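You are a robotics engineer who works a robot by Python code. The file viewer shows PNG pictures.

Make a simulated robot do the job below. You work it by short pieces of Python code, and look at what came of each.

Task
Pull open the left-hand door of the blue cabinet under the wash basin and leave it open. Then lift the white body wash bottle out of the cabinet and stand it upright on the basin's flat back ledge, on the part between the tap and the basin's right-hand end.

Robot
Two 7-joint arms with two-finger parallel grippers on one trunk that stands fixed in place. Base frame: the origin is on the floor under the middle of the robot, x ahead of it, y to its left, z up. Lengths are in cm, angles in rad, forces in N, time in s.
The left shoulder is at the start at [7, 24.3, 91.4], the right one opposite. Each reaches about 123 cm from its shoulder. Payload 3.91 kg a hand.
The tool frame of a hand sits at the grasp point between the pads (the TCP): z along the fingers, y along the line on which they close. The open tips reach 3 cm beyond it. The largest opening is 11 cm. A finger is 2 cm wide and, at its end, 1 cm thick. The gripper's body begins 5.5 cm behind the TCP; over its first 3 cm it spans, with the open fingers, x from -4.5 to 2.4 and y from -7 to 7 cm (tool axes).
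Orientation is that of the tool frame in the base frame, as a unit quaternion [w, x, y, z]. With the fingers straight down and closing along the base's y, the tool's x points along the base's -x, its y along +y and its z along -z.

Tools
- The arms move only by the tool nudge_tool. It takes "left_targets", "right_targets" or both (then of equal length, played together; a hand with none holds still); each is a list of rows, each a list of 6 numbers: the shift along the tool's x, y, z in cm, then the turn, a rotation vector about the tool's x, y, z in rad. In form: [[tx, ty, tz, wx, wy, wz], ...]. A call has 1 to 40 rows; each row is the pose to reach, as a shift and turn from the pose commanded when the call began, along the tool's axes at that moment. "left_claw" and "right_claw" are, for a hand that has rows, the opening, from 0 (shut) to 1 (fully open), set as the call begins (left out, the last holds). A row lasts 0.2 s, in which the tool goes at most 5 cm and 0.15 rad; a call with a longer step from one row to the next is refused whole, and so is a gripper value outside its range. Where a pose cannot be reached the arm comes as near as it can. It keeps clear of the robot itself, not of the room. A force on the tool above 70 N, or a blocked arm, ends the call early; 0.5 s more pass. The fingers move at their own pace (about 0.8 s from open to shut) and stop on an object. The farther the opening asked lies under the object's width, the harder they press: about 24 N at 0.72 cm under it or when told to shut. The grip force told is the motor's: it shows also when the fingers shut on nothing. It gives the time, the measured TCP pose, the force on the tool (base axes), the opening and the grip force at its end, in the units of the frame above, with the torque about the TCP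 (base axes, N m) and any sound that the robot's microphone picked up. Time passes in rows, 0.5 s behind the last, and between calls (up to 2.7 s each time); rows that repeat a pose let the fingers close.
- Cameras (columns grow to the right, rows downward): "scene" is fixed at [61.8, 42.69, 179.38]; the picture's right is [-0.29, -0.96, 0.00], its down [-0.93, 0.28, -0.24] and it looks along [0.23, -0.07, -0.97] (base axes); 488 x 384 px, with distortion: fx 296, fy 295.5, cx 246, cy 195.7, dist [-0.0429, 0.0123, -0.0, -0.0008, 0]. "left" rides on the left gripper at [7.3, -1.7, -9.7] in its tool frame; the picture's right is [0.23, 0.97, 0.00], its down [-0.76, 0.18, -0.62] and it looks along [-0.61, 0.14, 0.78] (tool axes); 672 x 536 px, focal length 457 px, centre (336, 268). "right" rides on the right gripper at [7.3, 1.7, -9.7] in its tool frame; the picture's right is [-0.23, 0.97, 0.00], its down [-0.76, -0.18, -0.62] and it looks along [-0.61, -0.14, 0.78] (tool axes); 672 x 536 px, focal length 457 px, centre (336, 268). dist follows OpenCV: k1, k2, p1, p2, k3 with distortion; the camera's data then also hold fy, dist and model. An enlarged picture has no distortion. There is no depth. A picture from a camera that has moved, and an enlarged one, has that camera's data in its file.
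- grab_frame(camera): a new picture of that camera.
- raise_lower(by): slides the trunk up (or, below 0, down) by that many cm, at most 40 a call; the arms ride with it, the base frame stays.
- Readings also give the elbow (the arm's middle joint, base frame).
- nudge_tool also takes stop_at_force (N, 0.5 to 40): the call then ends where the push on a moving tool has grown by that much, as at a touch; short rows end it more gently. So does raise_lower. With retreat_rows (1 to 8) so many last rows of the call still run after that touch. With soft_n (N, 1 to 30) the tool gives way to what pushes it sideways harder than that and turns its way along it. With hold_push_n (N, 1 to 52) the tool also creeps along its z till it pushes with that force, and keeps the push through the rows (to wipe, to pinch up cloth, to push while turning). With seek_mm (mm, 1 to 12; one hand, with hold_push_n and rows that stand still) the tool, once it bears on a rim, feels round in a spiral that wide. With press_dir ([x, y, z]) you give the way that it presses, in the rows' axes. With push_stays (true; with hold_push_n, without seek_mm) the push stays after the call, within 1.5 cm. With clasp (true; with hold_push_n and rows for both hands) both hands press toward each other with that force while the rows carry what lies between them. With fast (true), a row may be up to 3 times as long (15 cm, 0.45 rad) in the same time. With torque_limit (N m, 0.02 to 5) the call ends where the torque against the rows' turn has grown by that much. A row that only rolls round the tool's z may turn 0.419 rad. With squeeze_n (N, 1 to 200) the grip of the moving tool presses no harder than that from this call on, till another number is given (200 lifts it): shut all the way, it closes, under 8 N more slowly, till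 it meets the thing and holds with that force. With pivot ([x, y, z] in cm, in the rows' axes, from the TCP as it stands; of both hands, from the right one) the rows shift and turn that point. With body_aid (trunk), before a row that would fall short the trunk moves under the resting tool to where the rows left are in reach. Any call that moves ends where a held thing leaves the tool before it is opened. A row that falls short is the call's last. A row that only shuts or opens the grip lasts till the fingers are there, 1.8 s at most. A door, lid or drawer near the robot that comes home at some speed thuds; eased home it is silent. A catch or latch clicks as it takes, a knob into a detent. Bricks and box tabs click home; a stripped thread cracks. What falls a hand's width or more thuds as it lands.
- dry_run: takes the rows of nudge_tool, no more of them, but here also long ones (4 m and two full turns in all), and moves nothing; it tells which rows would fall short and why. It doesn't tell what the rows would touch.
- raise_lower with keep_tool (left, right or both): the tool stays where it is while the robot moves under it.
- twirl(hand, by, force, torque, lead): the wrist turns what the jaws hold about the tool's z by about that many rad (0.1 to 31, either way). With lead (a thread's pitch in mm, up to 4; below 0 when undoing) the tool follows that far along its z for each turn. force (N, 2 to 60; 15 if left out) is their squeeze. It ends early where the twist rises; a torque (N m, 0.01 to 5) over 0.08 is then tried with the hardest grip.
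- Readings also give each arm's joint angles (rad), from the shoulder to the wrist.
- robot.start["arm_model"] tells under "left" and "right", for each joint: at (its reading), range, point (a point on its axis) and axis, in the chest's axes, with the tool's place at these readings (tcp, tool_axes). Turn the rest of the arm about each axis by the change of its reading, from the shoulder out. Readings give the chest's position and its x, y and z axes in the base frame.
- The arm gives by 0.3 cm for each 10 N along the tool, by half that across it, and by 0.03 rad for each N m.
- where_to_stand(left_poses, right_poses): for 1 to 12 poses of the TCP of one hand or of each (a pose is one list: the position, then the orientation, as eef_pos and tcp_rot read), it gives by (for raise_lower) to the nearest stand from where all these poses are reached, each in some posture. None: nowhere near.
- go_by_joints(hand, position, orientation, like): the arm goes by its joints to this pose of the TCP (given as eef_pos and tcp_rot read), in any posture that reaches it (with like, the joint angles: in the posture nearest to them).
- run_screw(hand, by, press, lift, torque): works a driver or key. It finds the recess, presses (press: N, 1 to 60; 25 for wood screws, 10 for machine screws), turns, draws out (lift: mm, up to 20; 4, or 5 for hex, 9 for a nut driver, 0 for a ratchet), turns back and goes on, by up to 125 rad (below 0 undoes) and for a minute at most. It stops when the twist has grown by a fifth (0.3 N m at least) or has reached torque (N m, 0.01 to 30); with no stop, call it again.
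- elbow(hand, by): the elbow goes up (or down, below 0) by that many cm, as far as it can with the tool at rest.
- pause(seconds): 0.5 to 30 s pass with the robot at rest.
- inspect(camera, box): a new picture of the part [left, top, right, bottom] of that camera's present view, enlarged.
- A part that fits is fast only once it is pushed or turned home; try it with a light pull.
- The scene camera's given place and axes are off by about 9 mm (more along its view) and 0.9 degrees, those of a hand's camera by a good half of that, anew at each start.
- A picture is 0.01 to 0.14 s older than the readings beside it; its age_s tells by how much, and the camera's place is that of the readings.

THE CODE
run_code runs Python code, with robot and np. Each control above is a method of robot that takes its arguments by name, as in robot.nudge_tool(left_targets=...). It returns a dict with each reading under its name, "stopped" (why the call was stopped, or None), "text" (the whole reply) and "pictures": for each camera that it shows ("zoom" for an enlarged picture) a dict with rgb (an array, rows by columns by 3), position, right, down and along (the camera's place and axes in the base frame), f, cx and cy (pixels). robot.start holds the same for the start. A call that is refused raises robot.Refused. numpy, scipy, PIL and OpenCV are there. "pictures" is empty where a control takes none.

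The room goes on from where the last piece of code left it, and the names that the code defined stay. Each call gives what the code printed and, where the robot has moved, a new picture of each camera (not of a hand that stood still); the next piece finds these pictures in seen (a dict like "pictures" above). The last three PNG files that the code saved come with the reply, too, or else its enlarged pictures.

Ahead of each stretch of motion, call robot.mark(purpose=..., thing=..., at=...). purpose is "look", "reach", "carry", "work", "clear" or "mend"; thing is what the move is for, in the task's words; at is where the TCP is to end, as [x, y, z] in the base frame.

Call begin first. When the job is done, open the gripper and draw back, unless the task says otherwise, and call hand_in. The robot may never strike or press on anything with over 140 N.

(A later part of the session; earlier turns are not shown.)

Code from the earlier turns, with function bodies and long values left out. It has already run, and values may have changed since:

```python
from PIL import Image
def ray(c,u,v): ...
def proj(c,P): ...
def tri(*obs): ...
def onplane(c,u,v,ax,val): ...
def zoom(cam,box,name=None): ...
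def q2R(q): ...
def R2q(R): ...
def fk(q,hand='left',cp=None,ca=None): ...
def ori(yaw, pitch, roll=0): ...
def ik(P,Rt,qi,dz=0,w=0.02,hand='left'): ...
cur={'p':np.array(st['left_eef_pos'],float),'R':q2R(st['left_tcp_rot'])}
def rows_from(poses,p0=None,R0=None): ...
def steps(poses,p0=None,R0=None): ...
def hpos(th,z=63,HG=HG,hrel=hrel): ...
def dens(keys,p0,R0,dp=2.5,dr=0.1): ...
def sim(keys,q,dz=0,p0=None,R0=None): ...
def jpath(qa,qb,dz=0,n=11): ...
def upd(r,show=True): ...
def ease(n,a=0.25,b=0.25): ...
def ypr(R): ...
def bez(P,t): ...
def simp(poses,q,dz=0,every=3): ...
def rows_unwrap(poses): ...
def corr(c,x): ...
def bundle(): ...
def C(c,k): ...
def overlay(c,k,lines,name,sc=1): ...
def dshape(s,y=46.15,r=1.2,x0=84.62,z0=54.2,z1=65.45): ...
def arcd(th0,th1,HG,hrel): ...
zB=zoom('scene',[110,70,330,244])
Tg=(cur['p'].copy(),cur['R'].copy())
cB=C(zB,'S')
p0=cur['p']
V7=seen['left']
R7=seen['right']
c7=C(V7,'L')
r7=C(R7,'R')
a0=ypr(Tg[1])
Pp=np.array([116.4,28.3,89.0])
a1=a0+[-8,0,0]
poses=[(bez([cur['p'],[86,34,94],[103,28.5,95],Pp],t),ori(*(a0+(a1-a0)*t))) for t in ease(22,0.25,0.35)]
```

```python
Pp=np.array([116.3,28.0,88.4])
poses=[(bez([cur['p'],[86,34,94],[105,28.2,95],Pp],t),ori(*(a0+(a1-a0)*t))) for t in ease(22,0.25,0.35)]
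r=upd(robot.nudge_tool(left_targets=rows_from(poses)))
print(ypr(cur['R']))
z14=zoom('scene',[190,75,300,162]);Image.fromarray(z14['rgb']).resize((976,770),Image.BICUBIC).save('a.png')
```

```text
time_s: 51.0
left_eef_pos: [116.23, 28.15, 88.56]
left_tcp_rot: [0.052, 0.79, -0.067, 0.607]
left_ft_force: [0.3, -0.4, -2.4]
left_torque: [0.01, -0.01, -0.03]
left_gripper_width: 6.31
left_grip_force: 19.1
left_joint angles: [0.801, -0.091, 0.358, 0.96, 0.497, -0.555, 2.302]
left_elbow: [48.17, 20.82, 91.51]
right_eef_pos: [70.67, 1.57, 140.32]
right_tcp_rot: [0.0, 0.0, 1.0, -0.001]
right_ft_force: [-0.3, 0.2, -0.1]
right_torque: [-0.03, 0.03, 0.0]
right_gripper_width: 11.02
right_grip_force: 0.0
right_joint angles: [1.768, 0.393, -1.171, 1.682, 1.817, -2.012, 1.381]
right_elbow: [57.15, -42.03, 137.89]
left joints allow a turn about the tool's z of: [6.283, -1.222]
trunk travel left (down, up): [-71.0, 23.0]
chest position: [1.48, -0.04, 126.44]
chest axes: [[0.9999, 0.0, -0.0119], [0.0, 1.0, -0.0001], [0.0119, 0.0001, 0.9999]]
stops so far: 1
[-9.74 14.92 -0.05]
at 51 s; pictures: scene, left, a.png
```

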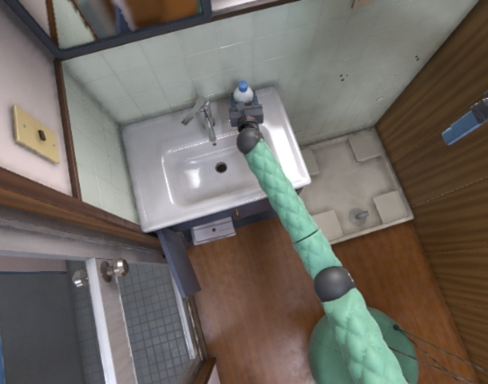

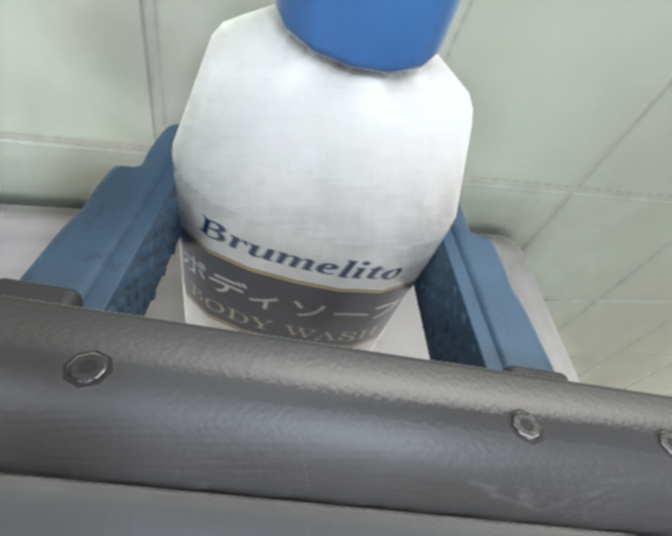

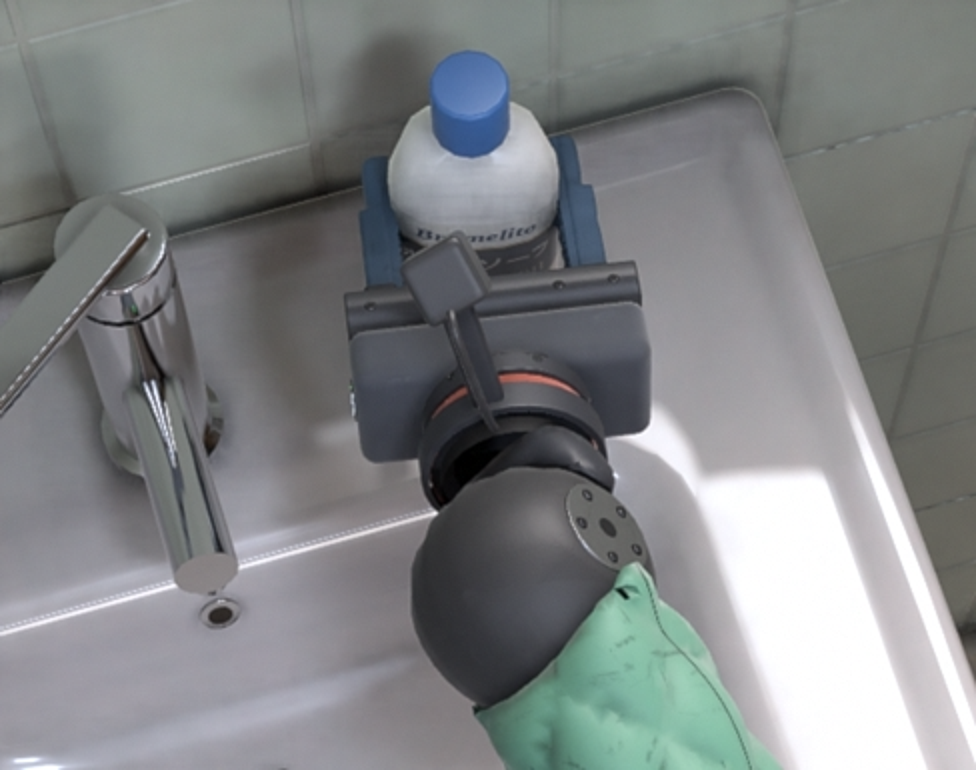

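```python
c14=C(z14,'S');c8=C(seen['left'],'L')
cap=onplane(c14,469/2,84/2,2,cur['p'][2]+7.55);print('cap',cap)
print('back edge',onplane(c8,40,207,2,79.8),onplane(c8,490,234,2,79.8),onplane(c14,600/2,122/2,2,79.8))
if 115.3<cap[0]<118.5:
    poses=[(cur['p']-[0,0,d],cur['R']) for d in [0.4,0.85,1.25,1.55]+list(np.arange(1.75,4.1,0.15))]
    r=upd(robot.nudge_tool(left_targets=rows_from(poses),stop_at_force=2.5))
    print(ypr(cur['R']))
```

```text
cap [117.34  28.11  96.11]
back edge [124.55  38.24  79.8 ] [124.66  14.92  79.8 ] [124.77  20.28  79.8 ]
time_s: 53.2
left_eef_pos: [116.37, 28.15, 86.71]
left_tcp_rot: [0.051, 0.79, -0.067, 0.607]
left_ft_force: [0.6, 0.4, -2.5]
left_torque: [0.05, 0.02, -0.04]
left_gripper_width: 6.31
left_grip_force: 18.8
left_joint angles: [0.799, -0.084, 0.354, 0.92, 0.536, -0.524, 2.264]
left_elbow: [48.19, 21.07, 91.04]
right_eef_pos: [70.69, 1.54, 140.31]
right_tcp_rot: [0.0, 0.0, 1.0, -0.001]
right_ft_force: [-0.2, 0.0, -0.7]
right_torque: [0.0, -0.04, -0.01]
right_gripper_width: 11.02
right_grip_force: 0.0
right_joint angles: [1.768, 0.391, -1.171, 1.681, 1.817, -2.012, 1.379]
right_elbow: [57.04, -41.83, 138.05]
left joints allow a turn about the tool's z of: [6.283, -2.269]
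trunk travel left (down, up): [-71.1, 22.9]
chest position: [1.45, -0.07, 126.44]
chest axes: [[0.9999, 0.0, -0.0116], [0.0, 1.0, 0.0001], [0.0116, -0.0001, 0.9999]]
stops so far: 1
stopped in row 9 (left hand): the force on the tool changed by as much as was asked; the commanded pose now lies on the row's line, as far along as the tool got
[-9.65 14.93  0.04]
at 53 s; pictures: scene, left
```

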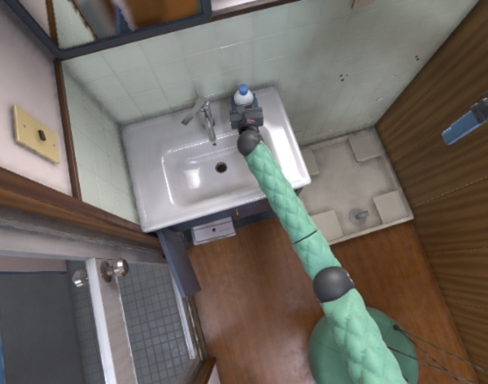

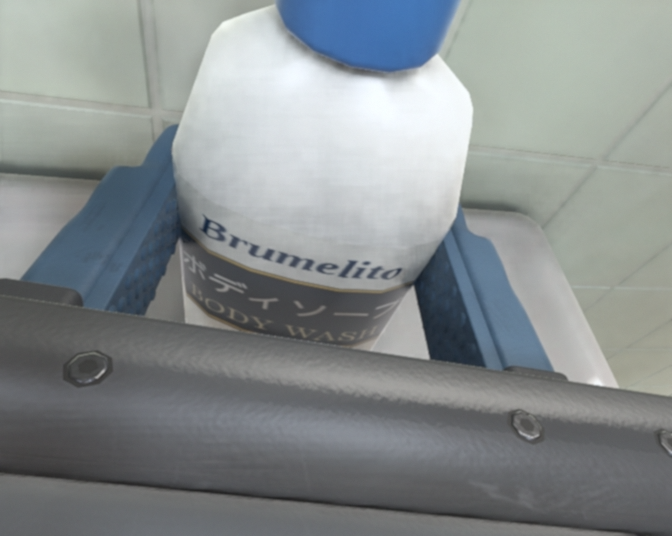

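```python
poses=[(cur['p']-[0,0,d],cur['R']) for d in (0.17,0.3,0.3,0.3)]
r=upd(robot.nudge_tool(left_targets=rows_from(poses)))
```

```text
time_s: 54.1
left_eef_pos: [116.32, 28.0, 86.66]
left_tcp_rot: [0.051, 0.789, -0.068, 0.609]
left_ft_force: [-1.8, -1.8, 5.0]
left_mean force: [-1.05, -1.24, 4.52]
left_torque: [0.09, 0.04, 0.04]
left_gripper_width: 6.31
left_grip_force: 18.6
left_joint angles: [0.801, -0.082, 0.353, 0.913, 0.543, -0.517, 2.255]
left_elbow: [48.25, 21.22, 91.45]
right_eef_pos: [70.64, 1.38, 140.42]
right_tcp_rot: [0.0, 0.0, 1.0, -0.001]
right_ft_force: [0.6, -0.7, -0.8]
right_mean force: [0.01, 0.0, -0.04]
right_torque: [-0.03, 0.02, 0.02]
right_gripper_width: 11.02
right_grip_force: 0.0
right_joint angles: [1.766, 0.393, -1.173, 1.679, 1.815, -2.012, 1.377]
right_elbow: [57.03, -41.61, 137.74]
left joints allow a turn about the tool's z of: [6.283, -2.269]
trunk travel left (down, up): [-71.1, 22.9]
chest position: [1.38, 0.04, 126.59]
chest axes: [[0.9999, -0.0001, -0.0106], [0.0001, 1.0, 0.0004], [0.0106, -0.0004, 0.9999]]
stops so far: 1
at 54 s; pictures: scene
```

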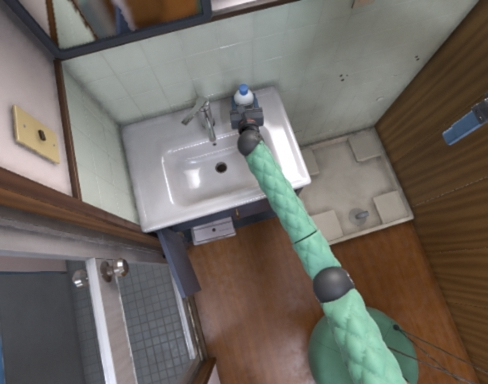

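```python
p0=cur['p'];zt=cur['R'][:,2];pe=p0-20*zt+[0,0,4]
poses=[(p0,cur['R'])]+[(bez([p0,p0-10*zt,pe],t),cur['R']) for t in ease(12,0.45,0.3)]
robot.mark(purpose='clear',thing='white body wash bottle',at=[float(v) for v in pe])
r=upd(robot.nudge_tool(left_targets=rows_from(poses),left_claw=1.0,squeeze_n=200))
z15=zoom('scene',[190,70,300,157]);Image.fromarray(z15['rgb']).resize((976,770),Image.BICUBIC).save('a.png')
z16=zoom('scene',[140,195,280,305]);Image.fromarray(z16['rgb']).resize((976,770),Image.BICUBIC).save('b.png')
```

```text
time_s: 59.2
left_eef_pos: [97.19, 31.09, 95.63]
left_tcp_rot: [0.051, 0.79, -0.067, 0.607]
left_ft_force: [0.0, -0.7, -0.3]
left_torque: [0.0, -0.03, 0.0]
left_gripper_width: 10.99
left_grip_force: 0.0
left_joint angles: [0.51, -0.19, 0.391, 1.649, 0.38, -0.941, 2.445]
left_elbow: [36.28, 15.1, 81.71]
right_eef_pos: [70.68, 1.38, 140.4]
right_tcp_rot: [0.0, 0.0, 1.0, -0.001]
right_ft_force: [-0.1, 0.6, 0.3]
right_torque: [0.02, 0.0, 0.0]
right_gripper_width: 11.02
right_grip_force: 0.1
right_joint angles: [1.766, 0.393, -1.173, 1.677, 1.815, -2.012, 1.375]
right_elbow: [57.0, -41.99, 138.07]
left joints allow a turn about the tool's z of: [6.283, 0.0]
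trunk travel left (down, up): [-71.1, 22.9]
chest position: [1.33, 0.05, 126.58]
chest axes: [[0.9999, 0.0, -0.0103], [0.0, 1.0, 0.0003], [0.0103, -0.0003, 0.9999]]
stops so far: 1
at 59 s; pictures: scene, left, a.png, b.png
```

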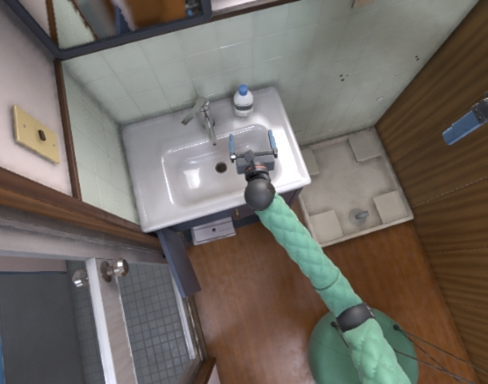

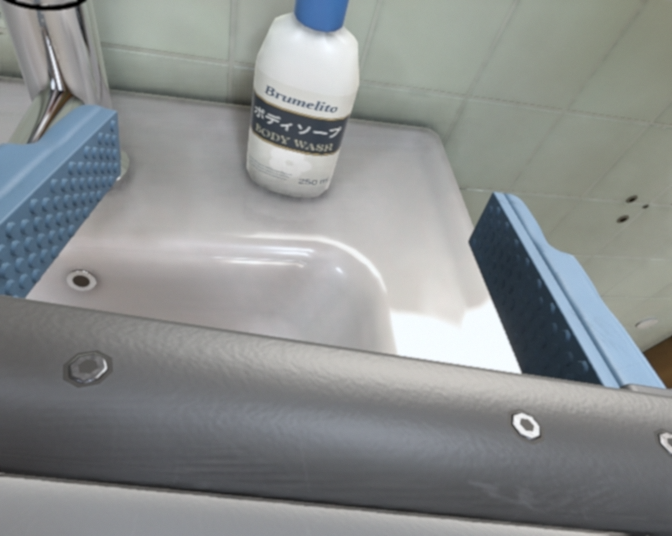

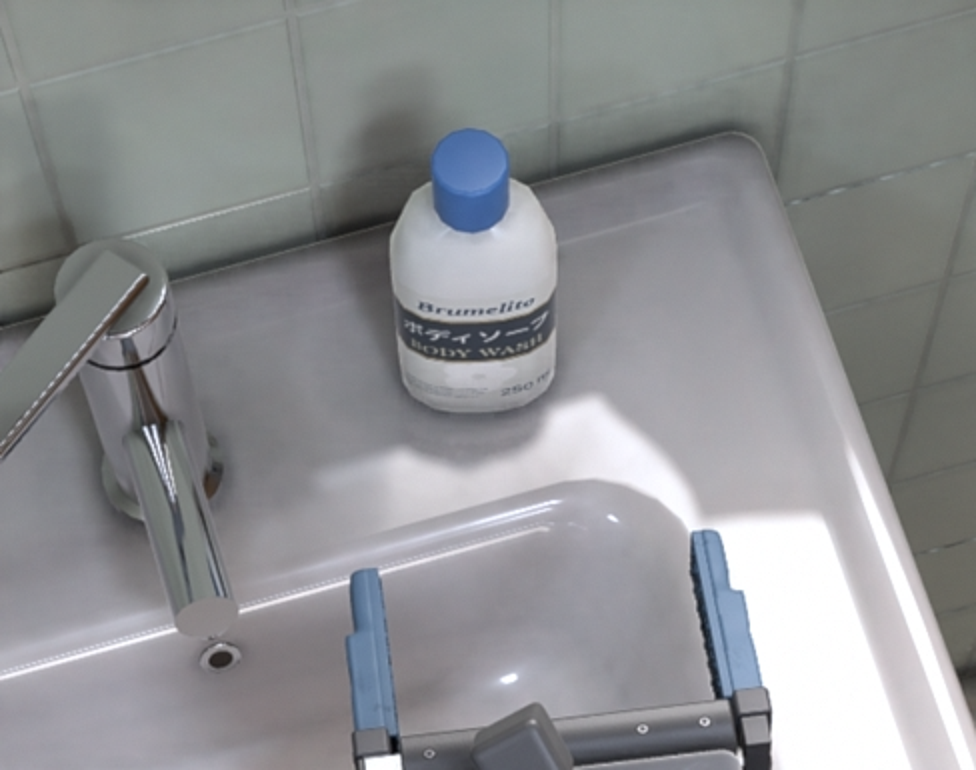

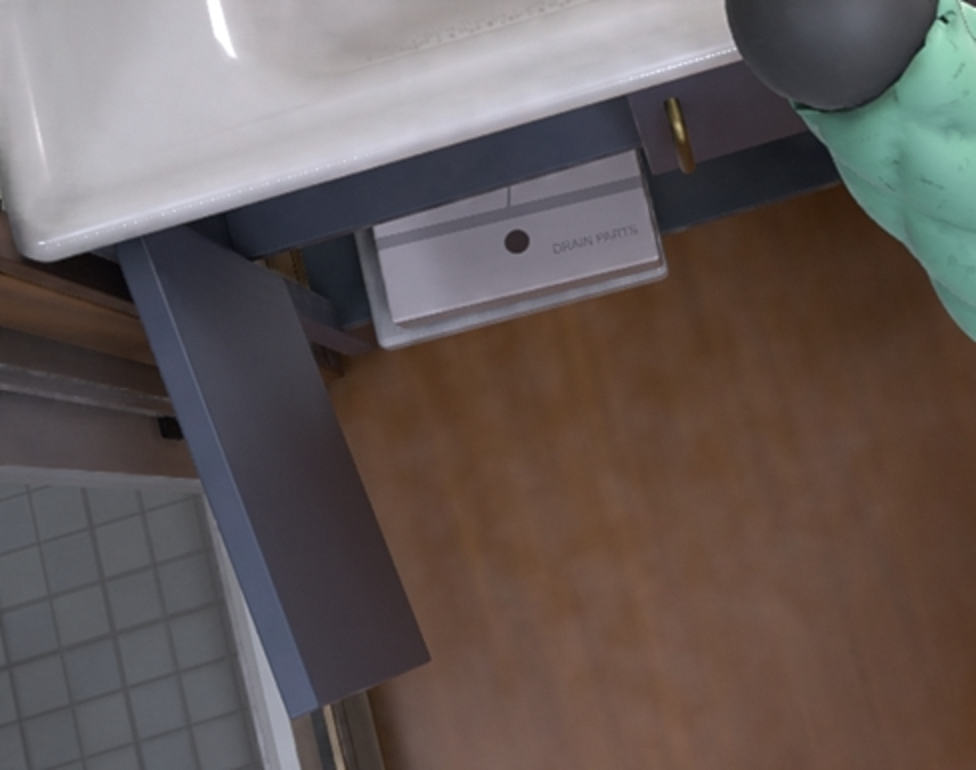

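Request:
hand_in()

```text
Handed in.
```

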